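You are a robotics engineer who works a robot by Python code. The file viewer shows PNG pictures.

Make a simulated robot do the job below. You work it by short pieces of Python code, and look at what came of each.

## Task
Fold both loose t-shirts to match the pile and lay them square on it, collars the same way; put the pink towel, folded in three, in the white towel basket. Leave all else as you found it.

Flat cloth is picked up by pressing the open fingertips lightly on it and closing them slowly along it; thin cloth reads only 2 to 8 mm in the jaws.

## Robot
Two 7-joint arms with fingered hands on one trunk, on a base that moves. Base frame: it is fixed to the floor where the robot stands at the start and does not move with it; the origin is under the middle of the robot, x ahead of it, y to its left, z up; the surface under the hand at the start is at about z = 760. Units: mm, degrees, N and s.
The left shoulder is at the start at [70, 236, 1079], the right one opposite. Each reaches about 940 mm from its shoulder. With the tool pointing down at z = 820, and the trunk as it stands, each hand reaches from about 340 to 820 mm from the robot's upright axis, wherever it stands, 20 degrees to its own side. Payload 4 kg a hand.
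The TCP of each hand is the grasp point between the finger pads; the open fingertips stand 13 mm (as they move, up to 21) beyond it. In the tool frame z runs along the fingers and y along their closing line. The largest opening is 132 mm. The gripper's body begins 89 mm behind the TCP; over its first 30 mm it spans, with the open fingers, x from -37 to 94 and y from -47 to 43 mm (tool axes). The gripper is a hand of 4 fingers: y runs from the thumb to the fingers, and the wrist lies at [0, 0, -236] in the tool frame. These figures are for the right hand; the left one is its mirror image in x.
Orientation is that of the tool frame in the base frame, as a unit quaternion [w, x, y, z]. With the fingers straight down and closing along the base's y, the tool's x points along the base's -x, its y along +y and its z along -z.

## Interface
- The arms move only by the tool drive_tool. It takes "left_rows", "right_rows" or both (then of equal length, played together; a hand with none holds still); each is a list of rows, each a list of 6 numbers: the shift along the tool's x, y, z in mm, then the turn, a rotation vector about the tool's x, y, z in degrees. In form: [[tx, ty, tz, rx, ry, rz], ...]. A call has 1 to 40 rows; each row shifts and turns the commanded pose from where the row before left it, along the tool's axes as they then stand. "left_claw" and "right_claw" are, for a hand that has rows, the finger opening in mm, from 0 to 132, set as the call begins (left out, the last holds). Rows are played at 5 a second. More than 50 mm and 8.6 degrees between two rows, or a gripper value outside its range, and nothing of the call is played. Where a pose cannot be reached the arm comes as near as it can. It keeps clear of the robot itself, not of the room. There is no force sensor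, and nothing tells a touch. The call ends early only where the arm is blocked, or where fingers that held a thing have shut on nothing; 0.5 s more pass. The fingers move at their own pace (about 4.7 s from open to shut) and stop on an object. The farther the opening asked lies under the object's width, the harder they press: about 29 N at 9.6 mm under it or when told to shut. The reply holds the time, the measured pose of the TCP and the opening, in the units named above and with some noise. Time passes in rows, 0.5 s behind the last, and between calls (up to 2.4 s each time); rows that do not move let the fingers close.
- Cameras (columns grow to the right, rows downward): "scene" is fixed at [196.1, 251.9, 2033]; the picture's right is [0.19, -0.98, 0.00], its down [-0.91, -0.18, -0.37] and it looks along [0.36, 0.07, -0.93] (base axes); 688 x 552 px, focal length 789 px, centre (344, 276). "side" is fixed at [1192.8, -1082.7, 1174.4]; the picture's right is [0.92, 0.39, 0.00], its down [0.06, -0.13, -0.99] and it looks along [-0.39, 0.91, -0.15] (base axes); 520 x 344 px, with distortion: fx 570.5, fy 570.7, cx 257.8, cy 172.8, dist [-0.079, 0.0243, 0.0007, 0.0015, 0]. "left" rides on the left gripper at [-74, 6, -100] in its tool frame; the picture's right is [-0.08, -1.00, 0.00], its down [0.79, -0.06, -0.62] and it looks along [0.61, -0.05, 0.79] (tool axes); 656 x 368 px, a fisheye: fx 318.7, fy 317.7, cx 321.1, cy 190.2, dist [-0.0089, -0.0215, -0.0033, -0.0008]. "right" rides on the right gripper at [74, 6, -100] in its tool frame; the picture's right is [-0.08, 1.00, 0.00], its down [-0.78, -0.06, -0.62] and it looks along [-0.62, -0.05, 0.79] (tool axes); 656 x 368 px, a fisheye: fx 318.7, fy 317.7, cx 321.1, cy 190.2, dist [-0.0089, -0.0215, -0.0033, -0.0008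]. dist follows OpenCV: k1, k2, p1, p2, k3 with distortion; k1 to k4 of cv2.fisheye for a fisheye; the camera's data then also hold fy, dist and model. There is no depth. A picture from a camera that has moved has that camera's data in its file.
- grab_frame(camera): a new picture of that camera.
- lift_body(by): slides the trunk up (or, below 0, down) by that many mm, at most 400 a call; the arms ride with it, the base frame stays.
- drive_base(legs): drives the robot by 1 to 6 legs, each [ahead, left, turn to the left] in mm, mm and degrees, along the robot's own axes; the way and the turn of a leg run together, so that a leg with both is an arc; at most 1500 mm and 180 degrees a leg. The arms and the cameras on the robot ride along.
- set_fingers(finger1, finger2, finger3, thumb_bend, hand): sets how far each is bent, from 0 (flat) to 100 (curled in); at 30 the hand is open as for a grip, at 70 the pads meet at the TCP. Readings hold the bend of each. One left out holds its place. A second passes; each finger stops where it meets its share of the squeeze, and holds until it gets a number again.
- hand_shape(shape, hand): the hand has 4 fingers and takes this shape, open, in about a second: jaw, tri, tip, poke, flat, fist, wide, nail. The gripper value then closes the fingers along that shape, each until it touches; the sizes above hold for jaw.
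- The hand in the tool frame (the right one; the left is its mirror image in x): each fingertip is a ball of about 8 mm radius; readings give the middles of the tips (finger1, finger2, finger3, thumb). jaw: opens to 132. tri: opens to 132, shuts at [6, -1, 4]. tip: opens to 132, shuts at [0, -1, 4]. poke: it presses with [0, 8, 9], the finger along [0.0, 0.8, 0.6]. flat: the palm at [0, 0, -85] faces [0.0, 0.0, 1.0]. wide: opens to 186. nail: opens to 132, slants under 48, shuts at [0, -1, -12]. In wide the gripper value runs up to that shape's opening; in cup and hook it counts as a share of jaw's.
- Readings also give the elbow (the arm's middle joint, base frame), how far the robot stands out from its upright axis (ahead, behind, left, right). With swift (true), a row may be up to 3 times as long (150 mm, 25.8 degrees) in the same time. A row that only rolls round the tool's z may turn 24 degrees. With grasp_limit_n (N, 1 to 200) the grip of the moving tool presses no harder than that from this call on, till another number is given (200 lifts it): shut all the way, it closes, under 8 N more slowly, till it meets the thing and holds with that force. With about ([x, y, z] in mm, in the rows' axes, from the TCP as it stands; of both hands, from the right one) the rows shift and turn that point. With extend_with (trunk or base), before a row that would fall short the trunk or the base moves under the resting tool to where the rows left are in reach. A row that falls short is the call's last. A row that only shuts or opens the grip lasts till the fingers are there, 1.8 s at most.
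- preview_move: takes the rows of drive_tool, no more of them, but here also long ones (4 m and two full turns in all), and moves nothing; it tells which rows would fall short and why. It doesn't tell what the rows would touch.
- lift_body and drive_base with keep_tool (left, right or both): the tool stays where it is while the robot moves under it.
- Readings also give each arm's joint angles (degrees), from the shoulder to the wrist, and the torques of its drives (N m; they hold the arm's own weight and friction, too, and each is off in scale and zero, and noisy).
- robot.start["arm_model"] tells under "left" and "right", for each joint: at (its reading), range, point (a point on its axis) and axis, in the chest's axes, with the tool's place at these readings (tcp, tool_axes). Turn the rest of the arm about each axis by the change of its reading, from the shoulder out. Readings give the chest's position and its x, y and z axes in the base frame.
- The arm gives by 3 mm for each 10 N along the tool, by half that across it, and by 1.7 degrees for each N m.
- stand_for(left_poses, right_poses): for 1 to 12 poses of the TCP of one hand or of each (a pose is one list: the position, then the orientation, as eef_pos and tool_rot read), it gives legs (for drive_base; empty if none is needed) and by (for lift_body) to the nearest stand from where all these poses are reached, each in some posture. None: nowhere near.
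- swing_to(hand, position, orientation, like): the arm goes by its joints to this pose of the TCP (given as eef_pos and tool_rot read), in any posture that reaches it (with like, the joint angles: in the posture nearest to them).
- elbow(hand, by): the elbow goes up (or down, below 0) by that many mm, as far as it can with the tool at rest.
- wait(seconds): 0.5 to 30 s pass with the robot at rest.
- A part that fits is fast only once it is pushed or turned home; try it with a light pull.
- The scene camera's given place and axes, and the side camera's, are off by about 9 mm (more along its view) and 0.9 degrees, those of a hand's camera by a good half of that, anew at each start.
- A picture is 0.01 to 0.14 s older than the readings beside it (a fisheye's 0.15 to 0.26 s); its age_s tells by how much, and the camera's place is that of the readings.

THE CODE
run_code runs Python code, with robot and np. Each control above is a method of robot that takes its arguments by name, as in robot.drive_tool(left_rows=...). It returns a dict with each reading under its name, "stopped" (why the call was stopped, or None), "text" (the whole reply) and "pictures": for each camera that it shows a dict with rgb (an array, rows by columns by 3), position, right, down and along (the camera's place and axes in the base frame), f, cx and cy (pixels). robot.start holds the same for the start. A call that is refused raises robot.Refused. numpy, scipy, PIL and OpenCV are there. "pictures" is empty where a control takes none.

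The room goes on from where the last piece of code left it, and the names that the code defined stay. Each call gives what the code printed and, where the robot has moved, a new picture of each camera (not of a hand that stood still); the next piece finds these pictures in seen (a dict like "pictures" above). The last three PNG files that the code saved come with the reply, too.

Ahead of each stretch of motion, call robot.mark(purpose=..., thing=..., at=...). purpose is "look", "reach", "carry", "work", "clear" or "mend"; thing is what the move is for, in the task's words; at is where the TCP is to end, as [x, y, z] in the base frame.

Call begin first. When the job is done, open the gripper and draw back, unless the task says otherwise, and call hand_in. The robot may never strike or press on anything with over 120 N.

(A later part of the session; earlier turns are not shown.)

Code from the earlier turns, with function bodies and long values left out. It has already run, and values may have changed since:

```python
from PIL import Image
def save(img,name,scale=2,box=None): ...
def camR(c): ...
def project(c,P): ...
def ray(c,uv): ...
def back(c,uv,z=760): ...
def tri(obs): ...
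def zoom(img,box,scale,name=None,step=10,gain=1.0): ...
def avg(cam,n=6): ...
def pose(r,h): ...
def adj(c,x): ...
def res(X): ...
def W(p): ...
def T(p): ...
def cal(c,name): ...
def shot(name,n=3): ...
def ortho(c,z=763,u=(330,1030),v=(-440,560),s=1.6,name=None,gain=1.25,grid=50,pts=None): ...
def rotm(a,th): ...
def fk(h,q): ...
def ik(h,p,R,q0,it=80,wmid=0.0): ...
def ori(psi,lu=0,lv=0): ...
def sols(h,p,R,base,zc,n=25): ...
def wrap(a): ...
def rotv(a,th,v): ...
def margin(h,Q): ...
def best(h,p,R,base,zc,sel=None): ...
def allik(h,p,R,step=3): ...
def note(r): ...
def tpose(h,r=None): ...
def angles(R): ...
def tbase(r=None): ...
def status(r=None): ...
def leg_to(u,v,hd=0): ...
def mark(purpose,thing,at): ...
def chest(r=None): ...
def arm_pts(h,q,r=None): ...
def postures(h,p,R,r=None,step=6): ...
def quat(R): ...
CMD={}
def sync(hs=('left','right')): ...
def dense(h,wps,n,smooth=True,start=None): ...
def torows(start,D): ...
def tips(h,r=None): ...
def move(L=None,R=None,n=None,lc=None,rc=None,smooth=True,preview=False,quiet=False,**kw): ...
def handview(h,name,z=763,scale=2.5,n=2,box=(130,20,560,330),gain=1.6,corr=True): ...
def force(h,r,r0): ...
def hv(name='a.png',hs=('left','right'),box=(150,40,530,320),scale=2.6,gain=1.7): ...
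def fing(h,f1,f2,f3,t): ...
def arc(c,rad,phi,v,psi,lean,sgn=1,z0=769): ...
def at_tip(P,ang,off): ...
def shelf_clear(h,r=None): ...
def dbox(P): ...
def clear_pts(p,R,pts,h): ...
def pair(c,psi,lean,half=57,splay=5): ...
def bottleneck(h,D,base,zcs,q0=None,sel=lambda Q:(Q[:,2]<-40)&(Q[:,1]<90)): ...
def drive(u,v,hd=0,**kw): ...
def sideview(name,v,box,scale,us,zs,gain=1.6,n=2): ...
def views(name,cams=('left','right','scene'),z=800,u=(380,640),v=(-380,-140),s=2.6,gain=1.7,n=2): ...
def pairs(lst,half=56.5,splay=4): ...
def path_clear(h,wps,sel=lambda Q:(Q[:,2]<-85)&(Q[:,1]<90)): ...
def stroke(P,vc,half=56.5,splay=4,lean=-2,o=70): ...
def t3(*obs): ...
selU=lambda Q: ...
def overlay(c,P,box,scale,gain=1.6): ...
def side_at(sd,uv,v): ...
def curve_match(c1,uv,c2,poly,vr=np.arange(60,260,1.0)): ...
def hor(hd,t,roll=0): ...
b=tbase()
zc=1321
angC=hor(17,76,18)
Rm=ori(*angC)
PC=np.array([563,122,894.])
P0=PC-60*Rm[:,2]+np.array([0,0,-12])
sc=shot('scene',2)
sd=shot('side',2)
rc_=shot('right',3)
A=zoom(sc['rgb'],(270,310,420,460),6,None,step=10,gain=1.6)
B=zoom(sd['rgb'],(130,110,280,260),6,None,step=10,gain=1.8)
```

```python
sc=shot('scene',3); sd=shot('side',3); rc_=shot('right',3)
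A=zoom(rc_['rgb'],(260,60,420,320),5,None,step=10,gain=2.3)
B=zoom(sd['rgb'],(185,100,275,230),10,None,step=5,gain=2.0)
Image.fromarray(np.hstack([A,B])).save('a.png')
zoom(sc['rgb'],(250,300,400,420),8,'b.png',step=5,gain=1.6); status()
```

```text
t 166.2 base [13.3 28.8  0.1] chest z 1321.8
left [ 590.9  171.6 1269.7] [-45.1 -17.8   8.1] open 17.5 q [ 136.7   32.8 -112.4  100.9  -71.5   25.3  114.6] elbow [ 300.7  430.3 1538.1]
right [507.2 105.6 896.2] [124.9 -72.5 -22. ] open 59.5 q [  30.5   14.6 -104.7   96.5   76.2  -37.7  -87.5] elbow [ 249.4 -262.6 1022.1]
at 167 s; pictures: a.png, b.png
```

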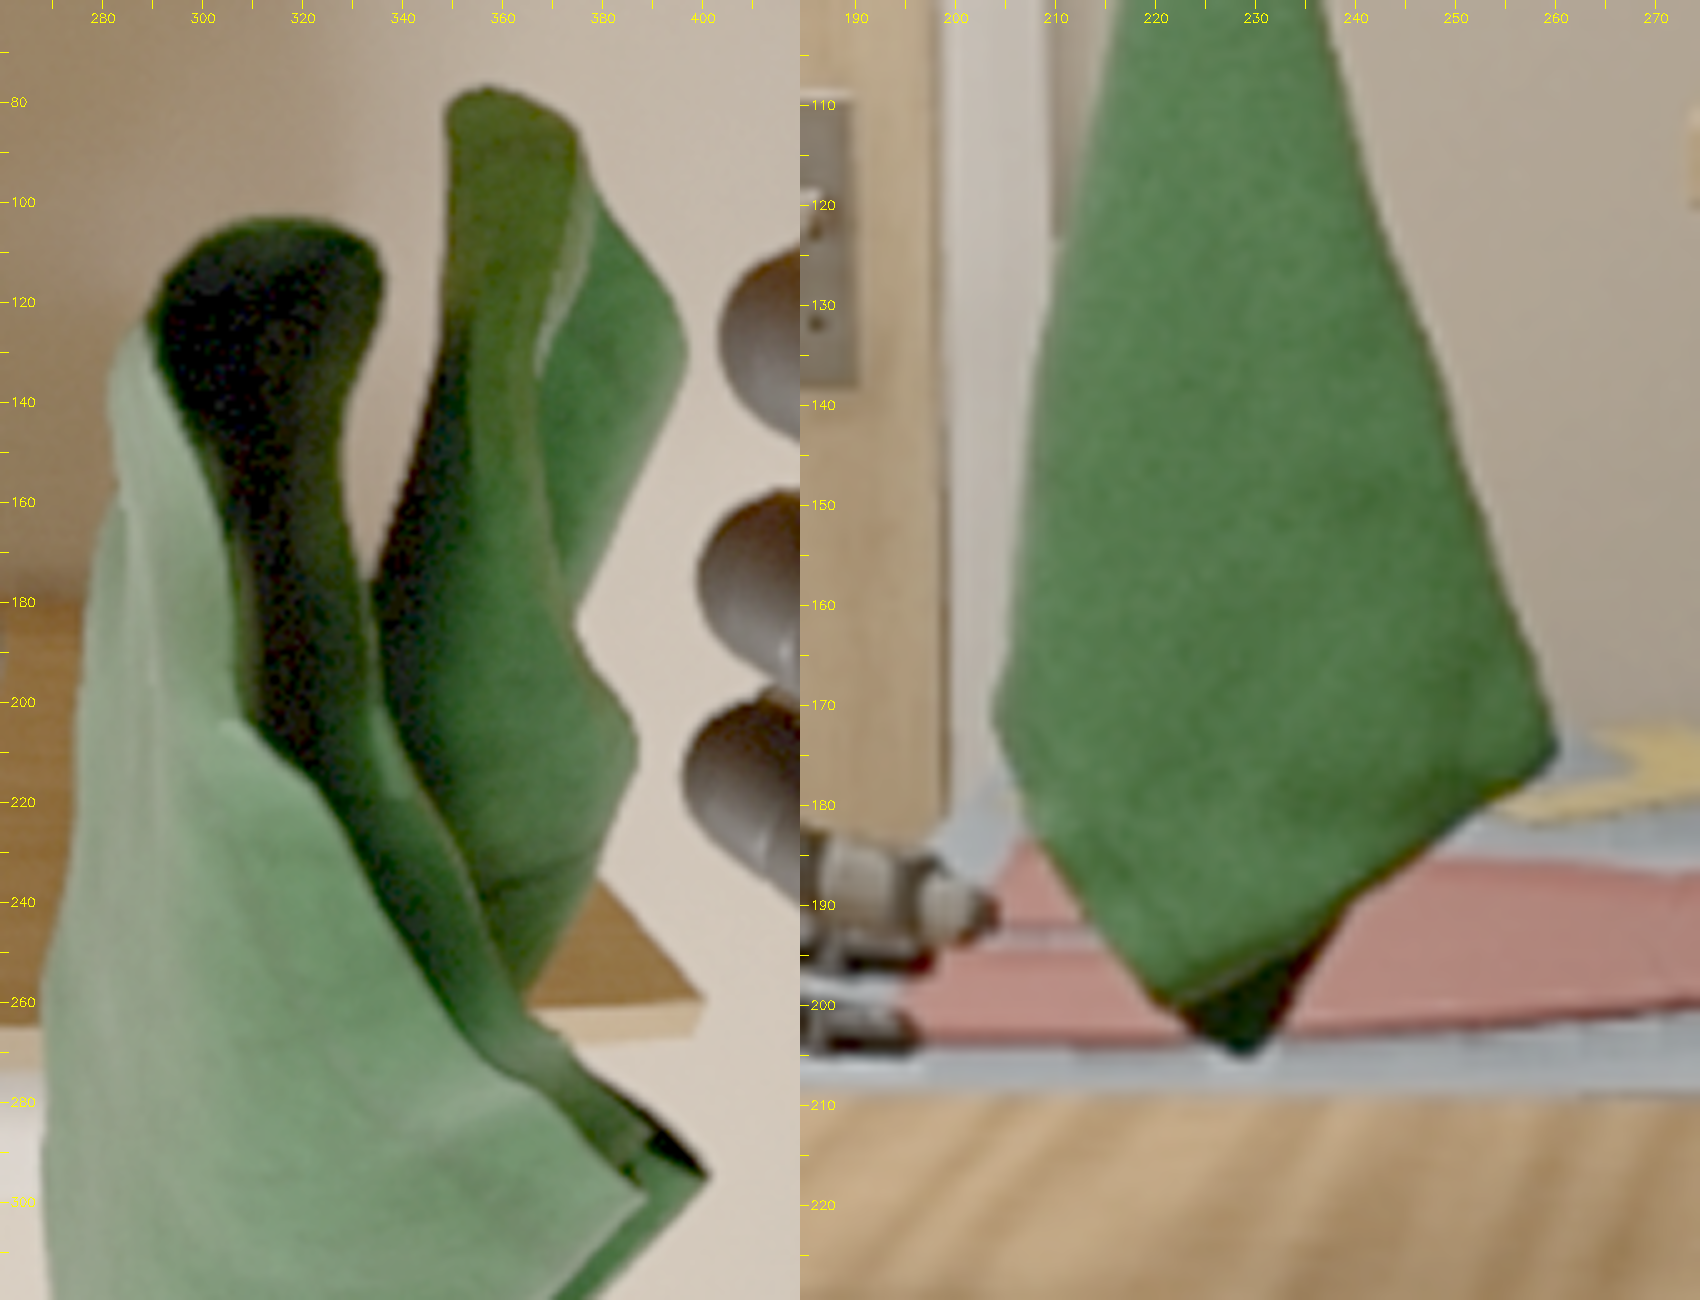

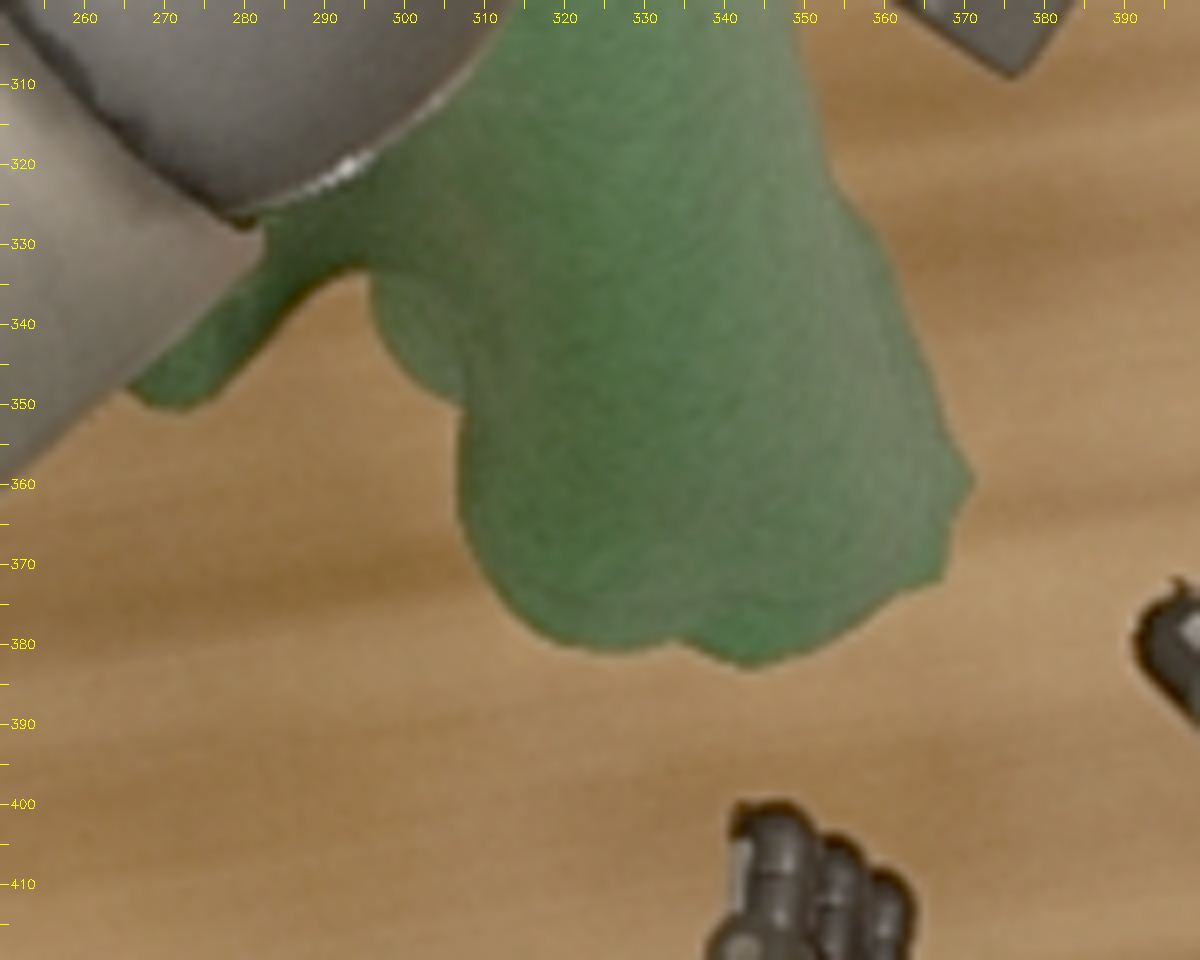

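```python
p,Rm=tpose('right')
def tool(P): return np.round(Rm.T@(np.array(P)-p))
outer=[(315,103),(300,108),(292,118),(290,128),(298,145),(305,165),(308,190),(309,204),(322,217),(340,250),(355,272)]
inner=[(315,103),(330,107),(336,116),(329,140),(328,155),(333,178),(337,200),(350,228),(365,262)]
for uv in [(221,200),(218,197.5),(215,193),(212,189),(209,184),(206,178),(204,172)]:
    for nm,pl in (('outer',outer),('inner',inner)):
        P,d=curve_match(sd,uv,rc_,pl); print(uv,nm,np.round(P),d,'scene',np.round(project(sc,W(P))),'tool',tool(P))
for a,b_ in [((229,205),(357,77)),((224,201),(350,95))]:
    P,e=t3((sd,a),(rc_,b_)); print('D',P,e,tool(P))
P,e=t3((sc,(270,349)),(rc_,(401,295))); print('B',P,e, project(sd,W(P)))
print(rc_['position'], T(rc_['position']))
```

```text
(221, 200) outer [576. 118. 874.] 2.1 scene [358. 358.] tool [ 6. -6. 73.]
(221, 200) inner [576. 118. 874.] 2.1 scene [358. 358.] tool [ 6. -6. 73.]
(218, 197.5) outer [569. 105. 884.] 0.4 scene [367. 360.] tool [  3. -18.  60.]
(218, 197.5) inner [566. 130. 879.] 0.7 scene [351. 365.] tool [-1.  6. 66.]
(215, 193) outer [561. 107. 896.] 0.3 scene [367. 363.] tool [ -8. -17.  50.]
(215, 193) inner [558. 126. 893.] 0.7 scene [355. 367.] tool [-11.   1.  54.]
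(212, 189) outer [552. 112. 906.] 0.5 scene [365. 368.] tool [-18. -13.  41.]
(212, 189) inner [550. 126. 904.] 0.4 scene [356. 371.] tool [-20.   1.  44.]
(209, 184) outer [544. 114. 920.] 0.3 scene [365. 371.] tool [-30. -12.  30.]
(209, 184) inner [542. 129. 918.] 0.8 scene [355. 375.] tool [-33.   2.  33.]
(206, 178) outer [534. 126. 935.] 0.7 scene [358. 377.] tool [-47.  -3.  21.]
(206, 178) inner [532. 138. 933.] 0.4 scene [349. 380.] tool [-49.   9.  23.]
(204, 172) outer [527. 137. 950.] 0.4 scene [351. 380.] tool [-64.   5.  14.]
(204, 172) inner [525. 148. 949.] 0.3 scene [343. 383.] tool [-66.  16.  16.]
D [594.7 151.1 854.3] [0.7 0.7] [ 10.  23. 104.]
D [581.5 142.8 866.9] [0.2 0.2] [ 3. 16. 87.]
B [ 563.9  237.8 1032.5] [3.2 3.2] [220.8 139.7]
[356.9 181.8 848.2] [397.5  49.4 848.2]
at 167 s; pictures: none, as the robot has not moved
```

```python
c0=CMD['right'][:3].copy(); Rm=ori(*angC)
w1=c0+Rm@np.array([-16,-3,14.]); w2=c0+Rm@np.array([-20,-6,38.]); w3=c0+Rm@np.array([-20,-12,63.])
mark('reach','green t-shirt',w3)
r=move(R=[tuple(w)+angC for w in (w1,w2,w3)],n=[3,2,3],rc=34)
sd=shot('side',2); rc_=shot('right',3)
A=zoom(rc_['rgb'],(170,40,490,340),3.6,None,step=10,gain=2.3)
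B=zoom(sd['rgb'],(175,120,265,228),10,None,step=5,gain=2.0)
Image.fromarray(np.hstack([A[:1080],B[:1080]])).save('a.png')
```

```text
["right joints allow a turn about the tool's z of: [240.0, -130.0]"]
right at [573.  119.8 902.9] [125.  -72.8 -22.2] err [ 0.4  0.4 -0.4] open 34.8 q [ 32.  13. -96.  90.  62. -38. -80.] tip z [865.6 886.  906.5 902.1]
at 171 s; pictures: scene, right, side
```

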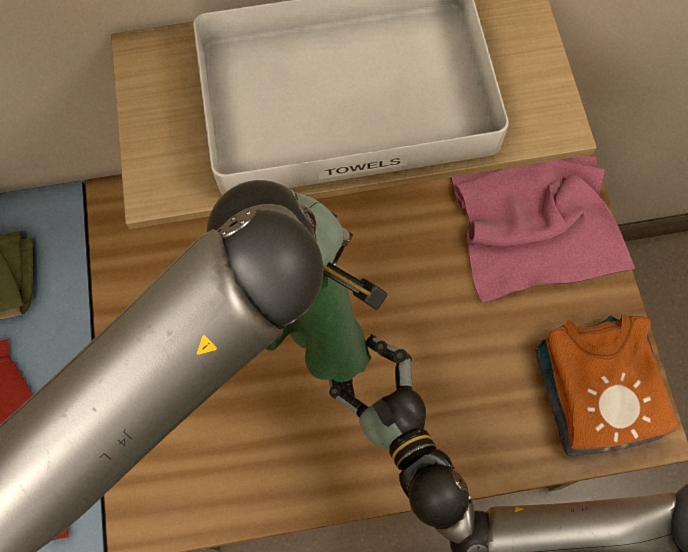

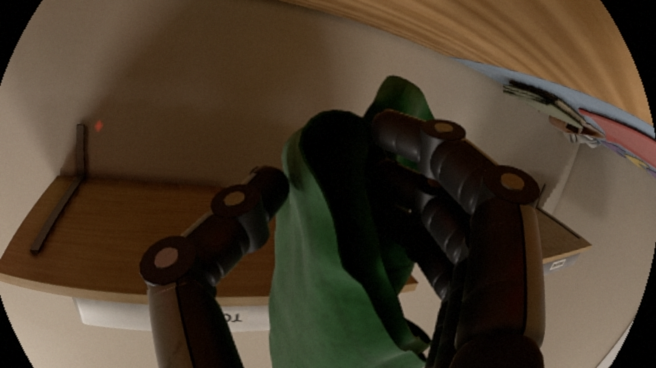

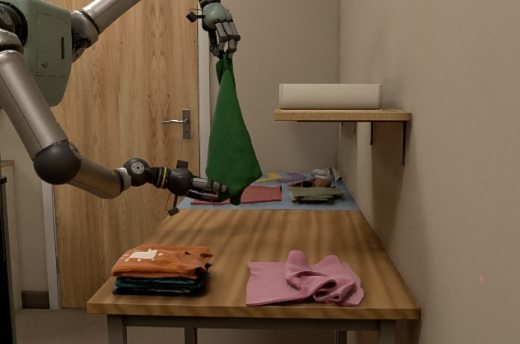

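View a.png

```text
The path a.png is not an absolute path, it should start with `/`. Maybe you meant /a.png?
```

```python
sd=shot('side',3); rc_=shot('right',5)
A=zoom(rc_['rgb'],(220,50,470,320),4,None,step=10,gain=2.8)
B=zoom(sd['rgb'],(180,120,270,228),10,None,step=5,gain=2.0)
Image.fromarray(np.hstack([A[:1080],B[:1080]])).save('b.png')
```

```text
at 171 s; pictures: b.png
```

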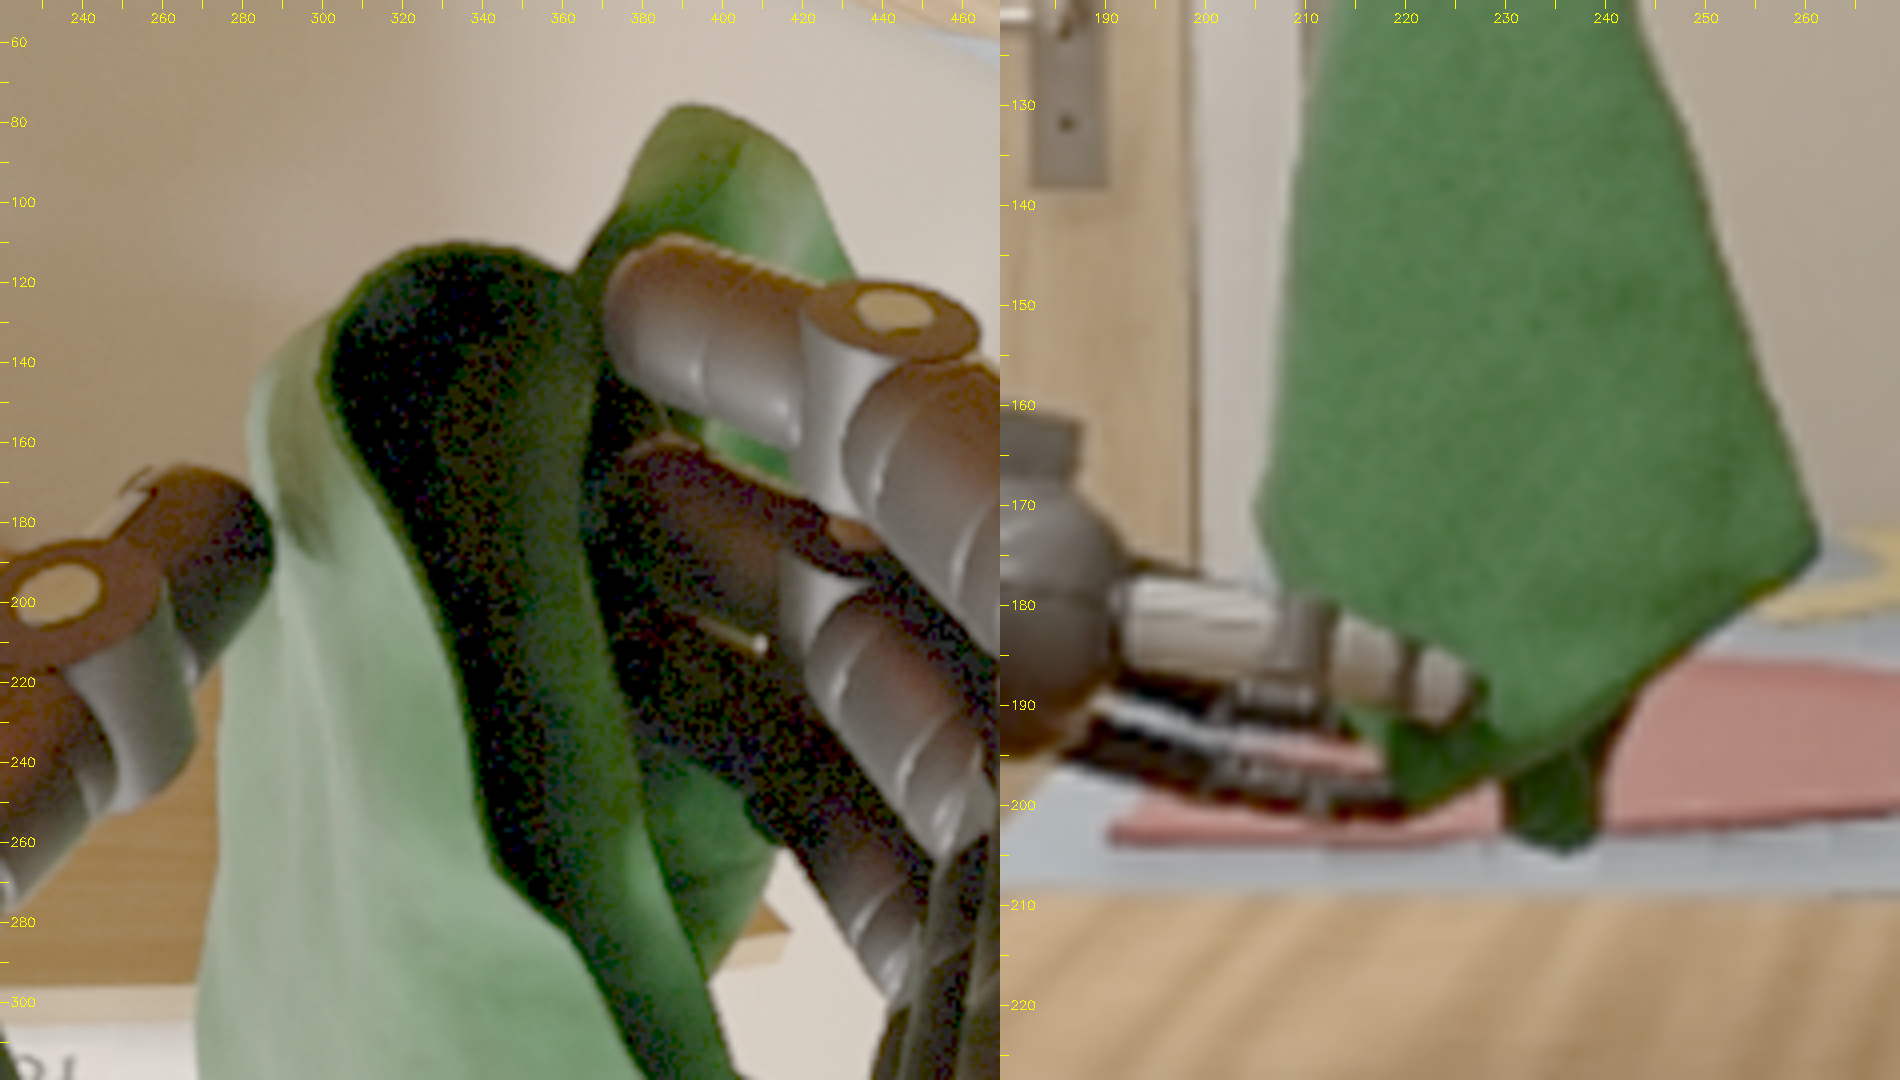

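```python
r=fing('right',69,70,69,70)
sd=shot('side',3); rc_=shot('right',4)
A=zoom(rc_['rgb'],(220,50,470,320),4,None,step=10,gain=2.8)
B=zoom(sd['rgb'],(180,120,270,228),10,None,step=5,gain=2.0)
Image.fromarray(np.hstack([A[:1080],B[:1080]])).save('b.png')
```

```text
right open 15.8 [69.0, 69.0, 69.0, 70.0] [[23.1, 10.2, 5.5], [0.0, 9.6, 5.2], [-22.2, 10.0, 4.7], [-0.7, -10.0, 3.8]]
at 173 s; pictures: scene, right, side, b.png
```

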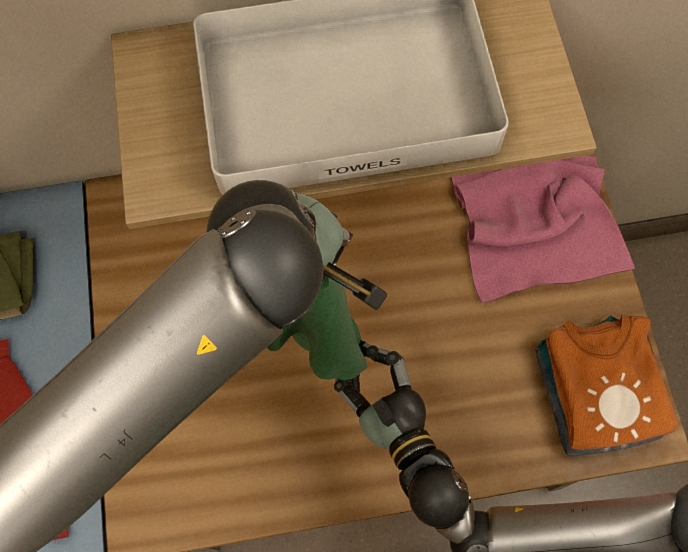

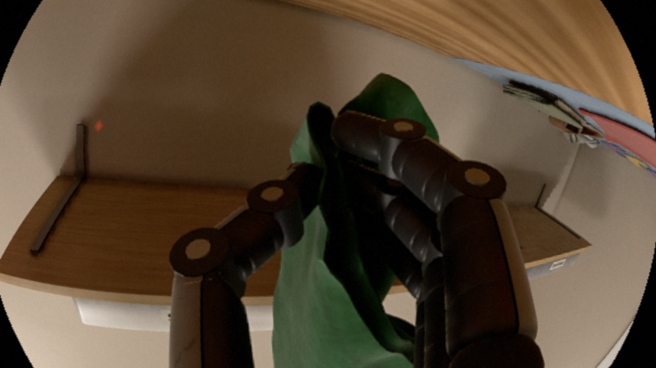

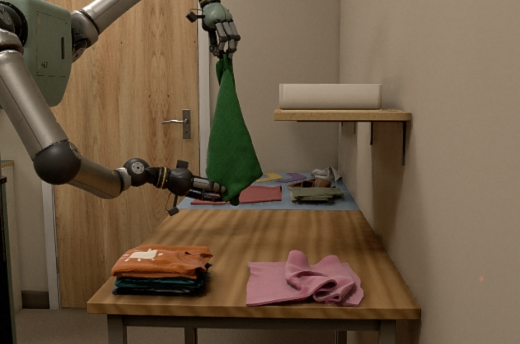

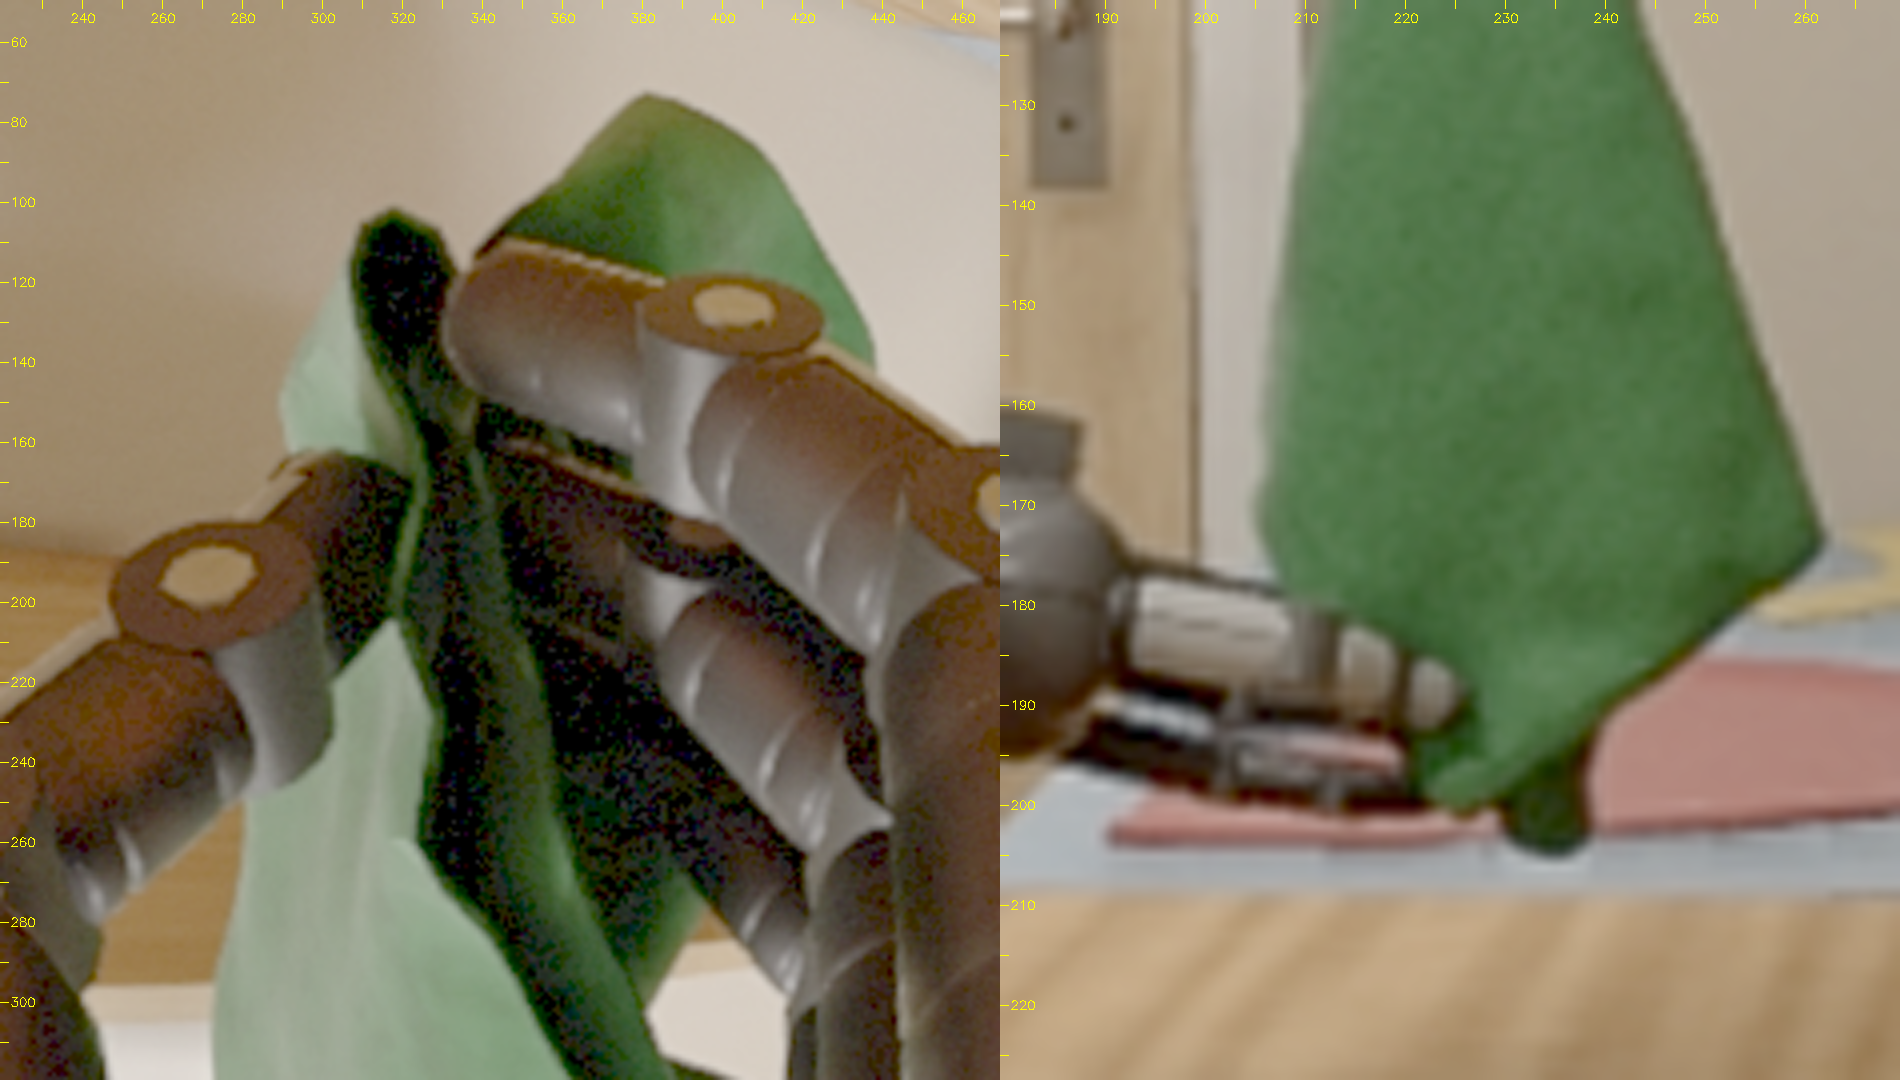

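```python
b=tbase(); zc=1321
print({k:np.round(v) for k,v in robot.start['arm_model']['right'].items() if k in('point',)})
for bb in (b,np.array([-90,29,0.])):
  for P in [(620,-40,1270),(600,-100,1270)]:
    for hd in (-20,0,15):
        print(bb[:2],P,hd,[ (t,best('right',P,ori(*hor(hd,t,180)),bb,zc)) for t in (75,55)])
print('final lay')
for bb in ([13,29,0],[13,130,0],[13,200,0]):
    print(bb,'R',best('right',(660,60,790),ori(270,-35,-35),bb,zc),best('right',(660,440,1130),ori(270,-45,0),bb,zc))
    print(bb,'L',best('left',(390,60,790),ori(270,0,-35),bb,zc),best('left',(390,440,1130),ori(270,-10,0),bb,zc),'| 90',best('left',(390,60,790),ori(90,0,-35),bb,zc),best('left',(390,440,1130),ori(90,-10,0),bb,zc))
```

```text
{'point': array([[  67., -164.,    0.],
       [  67., -238.,    0.],
       [ 148., -232.,   66.],
       [ 341., -190.,  211.],
       [ 423.,   75.,  160.],
       [ 473.,   76.,  100.],
       [ 473.,   76.,   46.]])}
[13.4 28.7] (620, -40, 1270) -20 [(75, (1, [143, -14, -129, 115, -83, -19, -39], [295, -101, 1575])), (55, (16, [151, -5, -131, 111, -64, 0, -57], [264, -153, 1613]))]
[13.4 28.7] (620, -40, 1270) 0 [(75, (15, [86, 33, -96, 129, 56, -99, 129], [388, -369, 1295])), (55, (19, [149, 13, -128, 121, -55, -15, -78], [276, -259, 1605]))]
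[13.4 28.7] (620, -40, 1270) 15 [(75, (13, [90, 42, -73, 131, -70, -59, -123], [361, -414, 1330])), (55, (21, [137, 32, -117, 123, -54, -20, -105], [301, -366, 1539]))]
[13.4 28.7] (600, -100, 1270) -20 [(75, (8, [151, -12, -136, 127, -76, -21, -33], [265, -114, 1602])), (55, (14, [154, 4, -133, 121, -63, -4, -57], [251, -204, 1626]))]
[13.4 28.7] (600, -100, 1270) 0 [(75, (7, [30, -6, -4, 137, -74, -97, 162], [282, -169, 1039])), (55, (16, [146, 28, -123, 128, -63, -19, -84], [275, -343, 1576]))]
[13.4 28.7] (600, -100, 1270) 15 [(75, (6, [73, 52, -53, 138, -70, -56, -135], [311, -463, 1271])), (55, (15, [124, 48, -99, 129, -66, -23, -114], [295, -443, 1462]))]
[-90.  29.] (620, -40, 1270) -20 [(75, (13, [77, 20, -78, 102, 17, -102, 156], [307, -297, 1255])), (55, (16, [137, -3, -131, 88, -65, -4, -75], [227, -163, 1560]))]
[-90.  29.] (620, -40, 1270) 0 [(75, (34, [55, 18, -56, 110, 49, -80, 99], [263, -288, 1140])), (55, (26, [132, 17, -121, 99, -57, -17, -99], [240, -279, 1538]))]
[-90.  29.] (620, -40, 1270) 15 [(75, (31, [40, 11, -19, 113, -35, -68, 141], [222, -265, 1081])), (55, (34, [125, 30, -113, 102, -49, -18, -123], [241, -354, 1494]))]
[-90.  29.] (600, -100, 1270) -20 [(75, (14, [74, 30, -74, 111, 14, -101, 156], [283, -353, 1241])), (55, (15, [140, 6, -132, 99, -65, -9, -75], [217, -222, 1574]))]
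[-90.  29.] (600, -100, 1270) 0 [(75, (27, [45, 18, -43, 117, 55, -79, 81], [231, -291, 1098])), (55, (24, [135, 27, -123, 108, -56, -19, -102], [217, -338, 1537]))]
[-90.  29.] (600, -100, 1270) 15 [(75, (25, [36, 3, 1, 118, -59, -69, 144], [206, -226, 1059])), (55, (32, [123, 42, -108, 109, -52, -19, -129], [216, -415, 1467]))]
final lay
[13, 29, 0] R (31, [64, 21, -113, 73, -1, -14, -141], [377, -303, 1166]) None
[13, 29, 0] L None (10, [9, 124, -6, 134, -60, 19, 48], [82, 553, 1517]) | 90 None (10, [9, 124, -6, 134, -60, 19, -132], [82, 553, 1517])
[13, 130, 0] R (30, [16, 7, -7, 73, -43, -33, 141], [203, -144, 998]) None
[13, 130, 0] L None (1, [-4, 145, 4, 143, -37, 19, 72], [132, 562, 1605]) | 90 None (1, [-4, 145, 4, 143, -37, 19, -108], [132, 562, 1605])
[13, 200, 0] R (32, [16, 9, 3, 71, -52, -32, 138], [203, -91, 1000]) None
[13, 200, 0] L None None | 90 None None
at 173 s; pictures: none, as the robot has not moved
```

```python
def swingpath(uC=650):
    Rw=[(578,70,925)+hor(17,72,35),(590,0,990)+hor(17,65,65),(610,-45,1080)+hor(15,58,105),(635,-55,1180)+hor(12,55,145),(uC,-40,1265)+hor(10,55,180)]
    Lw=[(591,185,1262,315,-18,8),(595,215,1240,315,-18,10),(600,250,1195,310,-18,14),(610,260,1140,300,-18,18),(620,225,1090,290,-18,22)]
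    return Lw,Rw
Lw,Rw=swingpath()
for l,r_ in zip(Lw,Rw):
    Q,E,C=postures('right',r_[:3],ori(*r_[3:]),step=8)
    m=margin('right',Q)
    print(np.round(np.linalg.norm(np.array(l[:3])-r_[:3])), 'n',len(Q))
    for k in np.argsort(Q[:,0])[::max(1,len(Q)//7)]: print('   ',np.round(Q[k]),round(m[k]))
print(CMD)
move(L=Lw,R=Rw,n=[4,5,6,6,6],preview=True)
```

```text
356.0 n 13
    [ -17.  -18.  -21.  106.    6.  -22. -149.] 5
    [ -13.   -9.  -29.  105.   15.  -23. -141.] 14
    [  -7.    0.  -38.  105.   23.  -25. -133.] 23
    [  -0.    8.  -48.  105.   32.  -28. -125.] 31
    [   8.   15.  -59.  104.   39.  -31. -117.] 38
    [  18.   19.  -71.  103.   47.  -36. -109.] 37
    [  28.   22.  -85.  102.   53.  -41. -101.] 31
    [ 39.  23. -99. 101.  59. -47. -93.] 25
    [  50.   21. -112.  101.   64.  -52.  -85.] 20
    [  58.   18. -123.  100.   68.  -58.  -77.] 16
    [  66.   15. -133.  100.   69.  -64.  -69.] 14
    [  72.   11. -141.  100.   70.  -68.  -61.] 6
    [  76.    7. -146.  100.   68.  -72.  -53.] 1
330.0 n 17
    [  -7.   -0.  -26.  120.   15.  -48. -165.] 7
    [   4.   17.  -41.  120.   23.  -50. -149.] 23
    [  18.   30.  -59.  119.   31.  -54. -133.] 25
    [  37.   37.  -80.  119.   35.  -57. -117.] 25
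    [  56.   39. -102.  119.   37.  -61. -101.] 25
    [  73.   36. -119.  119.   36.  -64.  -85.] 25
    [  85.   31. -132.  119.   32.  -67.  -69.] 15
    [  94.   25. -140.  120.   26.  -69.  -53.] 7
    [ 100.   20. -146.  120.   17.  -70.  -37.] 1
317.0 n 27
    [  7. -22. -19. 126.  56. -71.  99.] 1
    [  8.  -9. -24. 126.  44. -74. 123.] 14
    [  8.  -0. -25. 127.  26. -75. 147.] 17
    [  9.   6. -23. 127.   5. -76. 171.] 1
    [  14.   14.  -20.  127.  -31.  -75. -149.] 17
    [  21.   21.  -23.  126.  -48.  -73. -125.] 18
    [  33.   31.  -35.  125.  -57.  -69. -101.] 19
    [ 58.  42. -64. 126. -54. -63. -77.] 18
    [  99.   40. -111.  126.  -42.  -56.  -53.] 18
319.0 n 11
    [ 24. -10.  -7. 125. -28. -96. 147.] 13
    [ 25.  -5. -14. 125. -12. -96. 139.] 18
    [ 25. -17.  -0. 124. -45. -97. 155.] 6
    [ 26.   1. -20. 126.   5. -95. 131.] 18
    [ 29.   6. -26. 125.  21. -96. 123.] 19
    [ 33.  10. -33. 125.  38. -97. 115.] 18
    [ 38.  15. -42. 124.  56. -98. 107.] 17
    [  47.   20.  -53.  122.   76. -102.   99.] 8
    [ 109.   38. -100.  123.  -65.  -39.  -77.] 19
    [ 131.   29. -127.  124.  -47.  -33.  -69.] 20
    [ 144.   16. -145.  125.  -30.  -29.  -61.] 2
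319.0 n 10
    [  39.  -15.   -7.  120.  -29. -107.  115.] 8
    [  40.  -23.    1.  118.  -47. -109.  123.] 0
    [  40.   -7.  -15.  120.  -11. -106.  107.] 9
    [  42.   -1.  -22.  120.    7. -106.   99.] 9
    [  46.    5.  -30.  120.   25. -106.   91.] 9
    [  51.   11.  -39.  119.   44. -108.   83.] 7
    [  59.   17.  -51.  117.   64. -111.   75.] 4
    [ 114.   33.  -90.  116.  -76.  -29. -109.] 8
    [ 138.   27. -120.  118.  -54.  -20. -101.] 26
    [ 152.   15. -140.  119.  -34.  -15.  -93.] 7
{'left': array([ 590.,  170., 1270.,  315.,  -18.,    8.]), 'right': array([572.6, 119.5, 903.3, 125. , -72.7, -22.2])}
left rows 27 max step 12.3 1.9
right rows 27 max step 20.9 6.7
every row is in reach
at 173 s; pictures: scene, side
```

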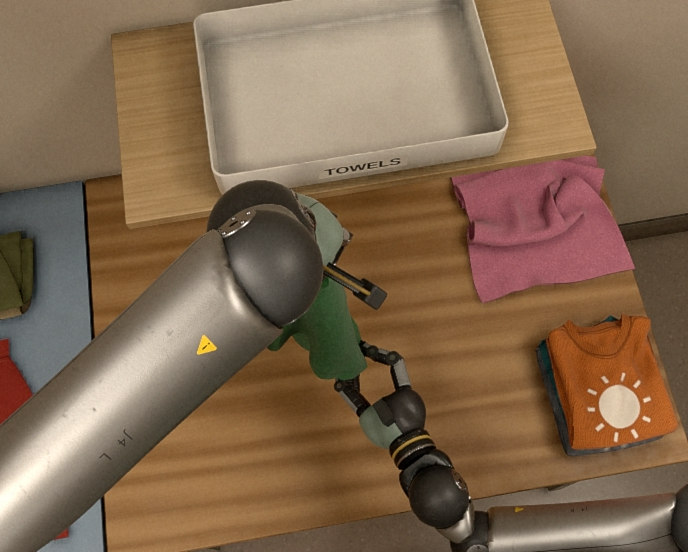

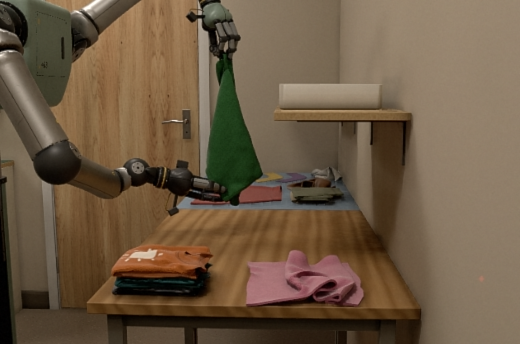

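```python
mark('carry','green t-shirt',(560,-40,1265))
r=drive(-87,29,0)
CMD['left'][3]=315.; CMD['right'][3:]=angC
print(CMD)
du=tbase()[0]-13.3
Lw,Rw=swingpath(660)
Lw=[(w[0]+du,)+w[1:] for w in Lw]; Rw=[(w[0]+du,)+w[1:] for w in Rw]
move(L=Lw[:3],R=Rw[:3],n=[4,5,6],preview=True)
```

```text
t 174.6 base [-86.5  29.9   0.1] chest z 1321.3
left [ 491.1  170.4 1269.8] [-45.3 -17.8   8.1] open 17.5 q [ 136.7   32.7 -112.4  100.7  -71.5   25.3  114.5] elbow [ 201.4  430.1 1536.8]
right [472.7 119.2 902.5] [125.  -72.7 -22.2] open 15.8 q [ 32.3  13.4 -95.5  90.2  62.1 -38.  -80.2] elbow [ 163.1 -254.7 1028. ]
{'left': array([ 491.1,  170.4, 1269.8,  315. ,  -17.8,    8.1]), 'right': array([472.7, 119.2, 902.5, 125. , -72.7, -22.2])}
left rows 15 max step 10.7 1.4
right rows 15 max step 20.9 6.8
every row is in reach
at 175 s; pictures: scene, right, left, side
```

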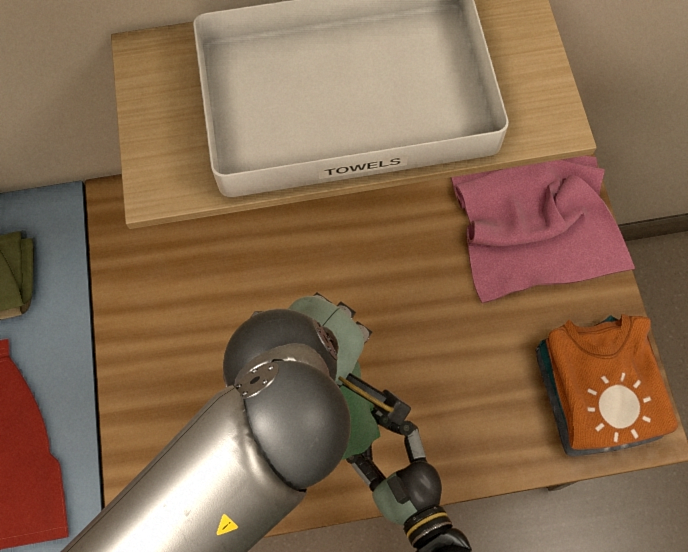

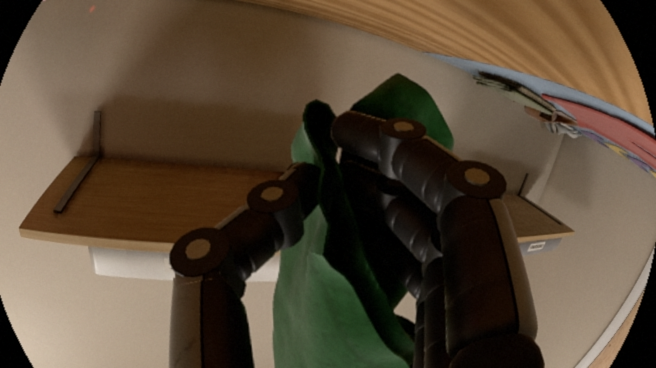

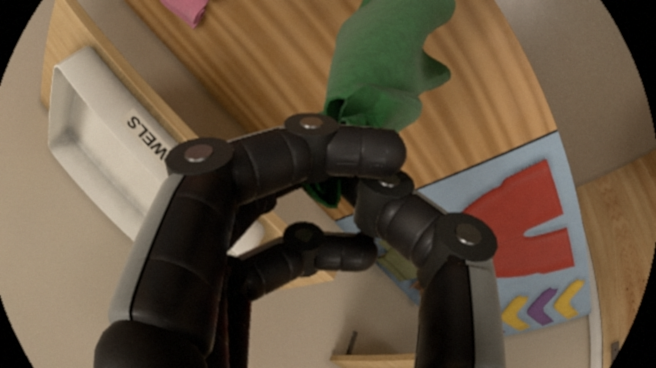

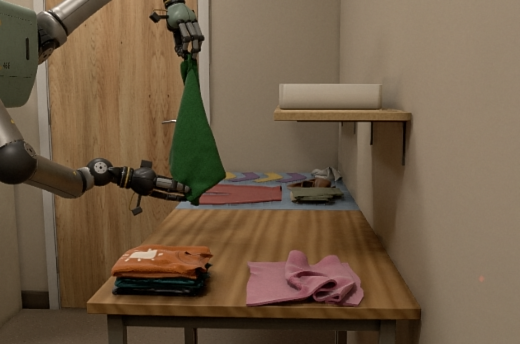

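```python
r=move(L=Lw[:4],R=Rw[:4],n=[4,5,6,6])
sc=shot('scene',2); sd=shot('side',2)
A=zoom(sc['rgb'],(180,200,560,552),2.6,None,step=20,gain=1.5)
B=zoom(sd['rgb'],(100,0,300,229),4,None,step=10,gain=1.8)
Image.fromarray(np.hstack([A[:915],B[:915]])).save('a.png')
```

```text
["left joints allow a turn about the tool's z of: [260.0, -90.0]", "right joints allow a turn about the tool's z of: [250.0, -90.0]"]
left at [ 511.4  260.1 1140.2] [-60.2 -18.1  17.8] err [1.1 0.1 0.2] open 17.5 q [ 126.   52. -121.  106.  -56.   16.   87.] tip z [1140.5 1130.9 1145.7 1123.5]
right at [ 535.5  -54.9 1180.3] [-113.   -53.9  -11.5] err [0.3 0.1 0.3] open 15.8 q [ 87.  37. -73. 122. -83. -46. -81.] tip z [1179.9 1164.4 1150.  1174.4]
at 184 s; pictures: scene, right, left, side, a.png
```

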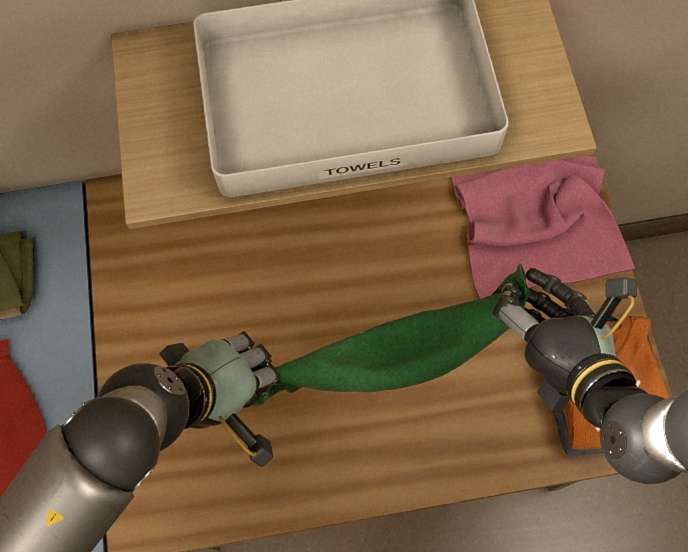

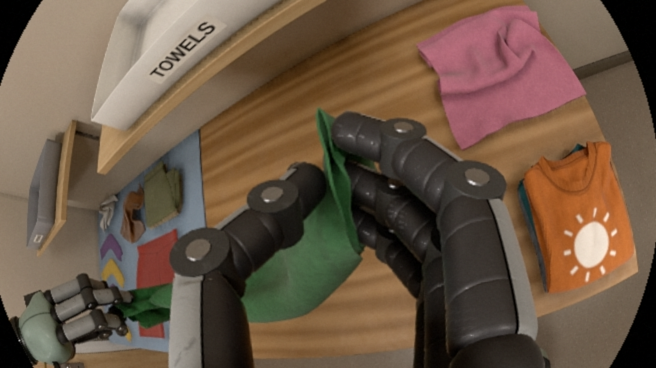

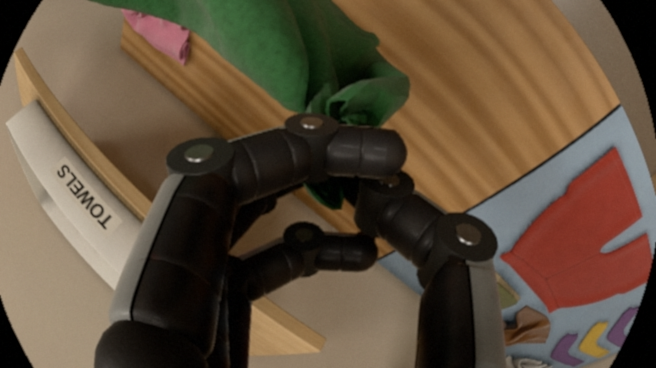

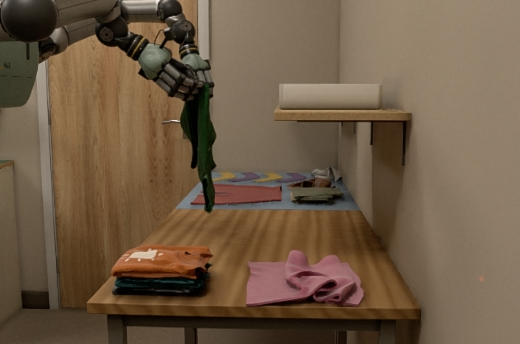

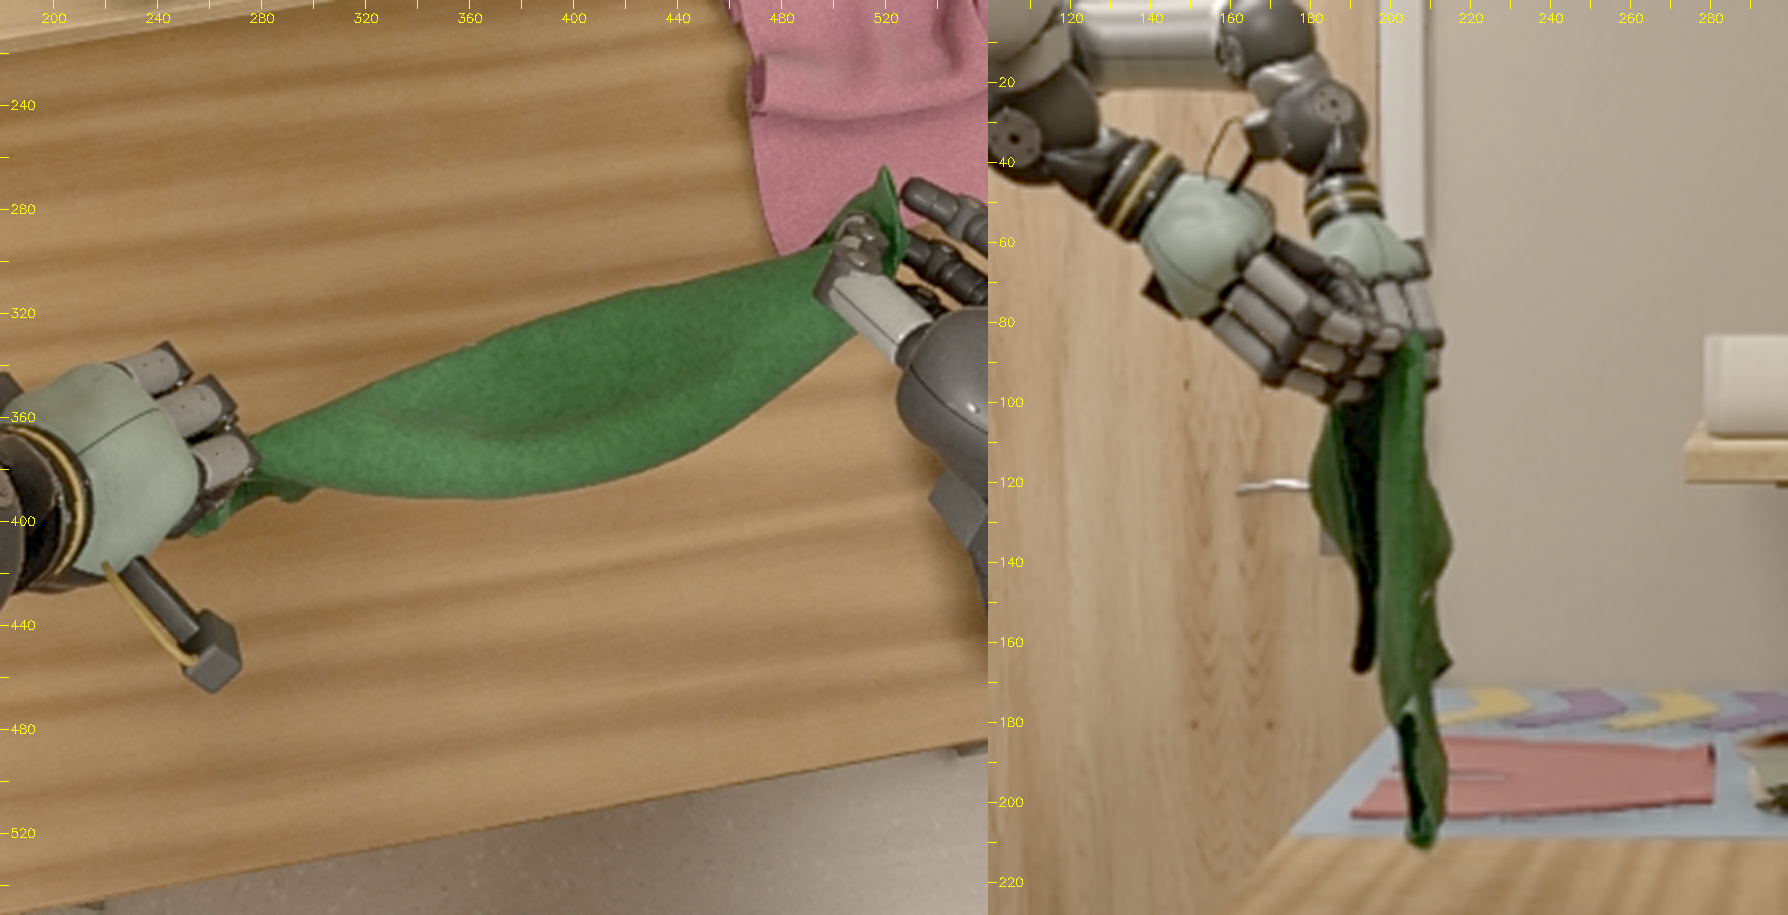

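```python
Rw5=(565,-40,1268)+hor(10,55,180)
Lw5=(525,190,1060,285,-22,24)
move(L=[Lw5],R=[Rw5],n=[7],preview=True)
b=tbase()
print(best('left',(430,130,1080),ori(*hor(-40,45,200)),b,1321), best('left',(430,-40,1060),ori(*hor(-25,60,180)),b,1321), hor(-40,45,200))
```

```text
left rows 7 max step 15.3 2.3
right rows 7 max step 13.4 4.8
every row is in reach
(12, [51, 51, -45, 132, -72, -30, 39], [179, 521, 1192]) (19, [83, 19, -98, 125, -62, -69, 63], [316, 349, 1277]) (250, np.float64(-34.47199994035401), np.float64(28.925442435894265))
at 184 s; pictures: scene, side
```

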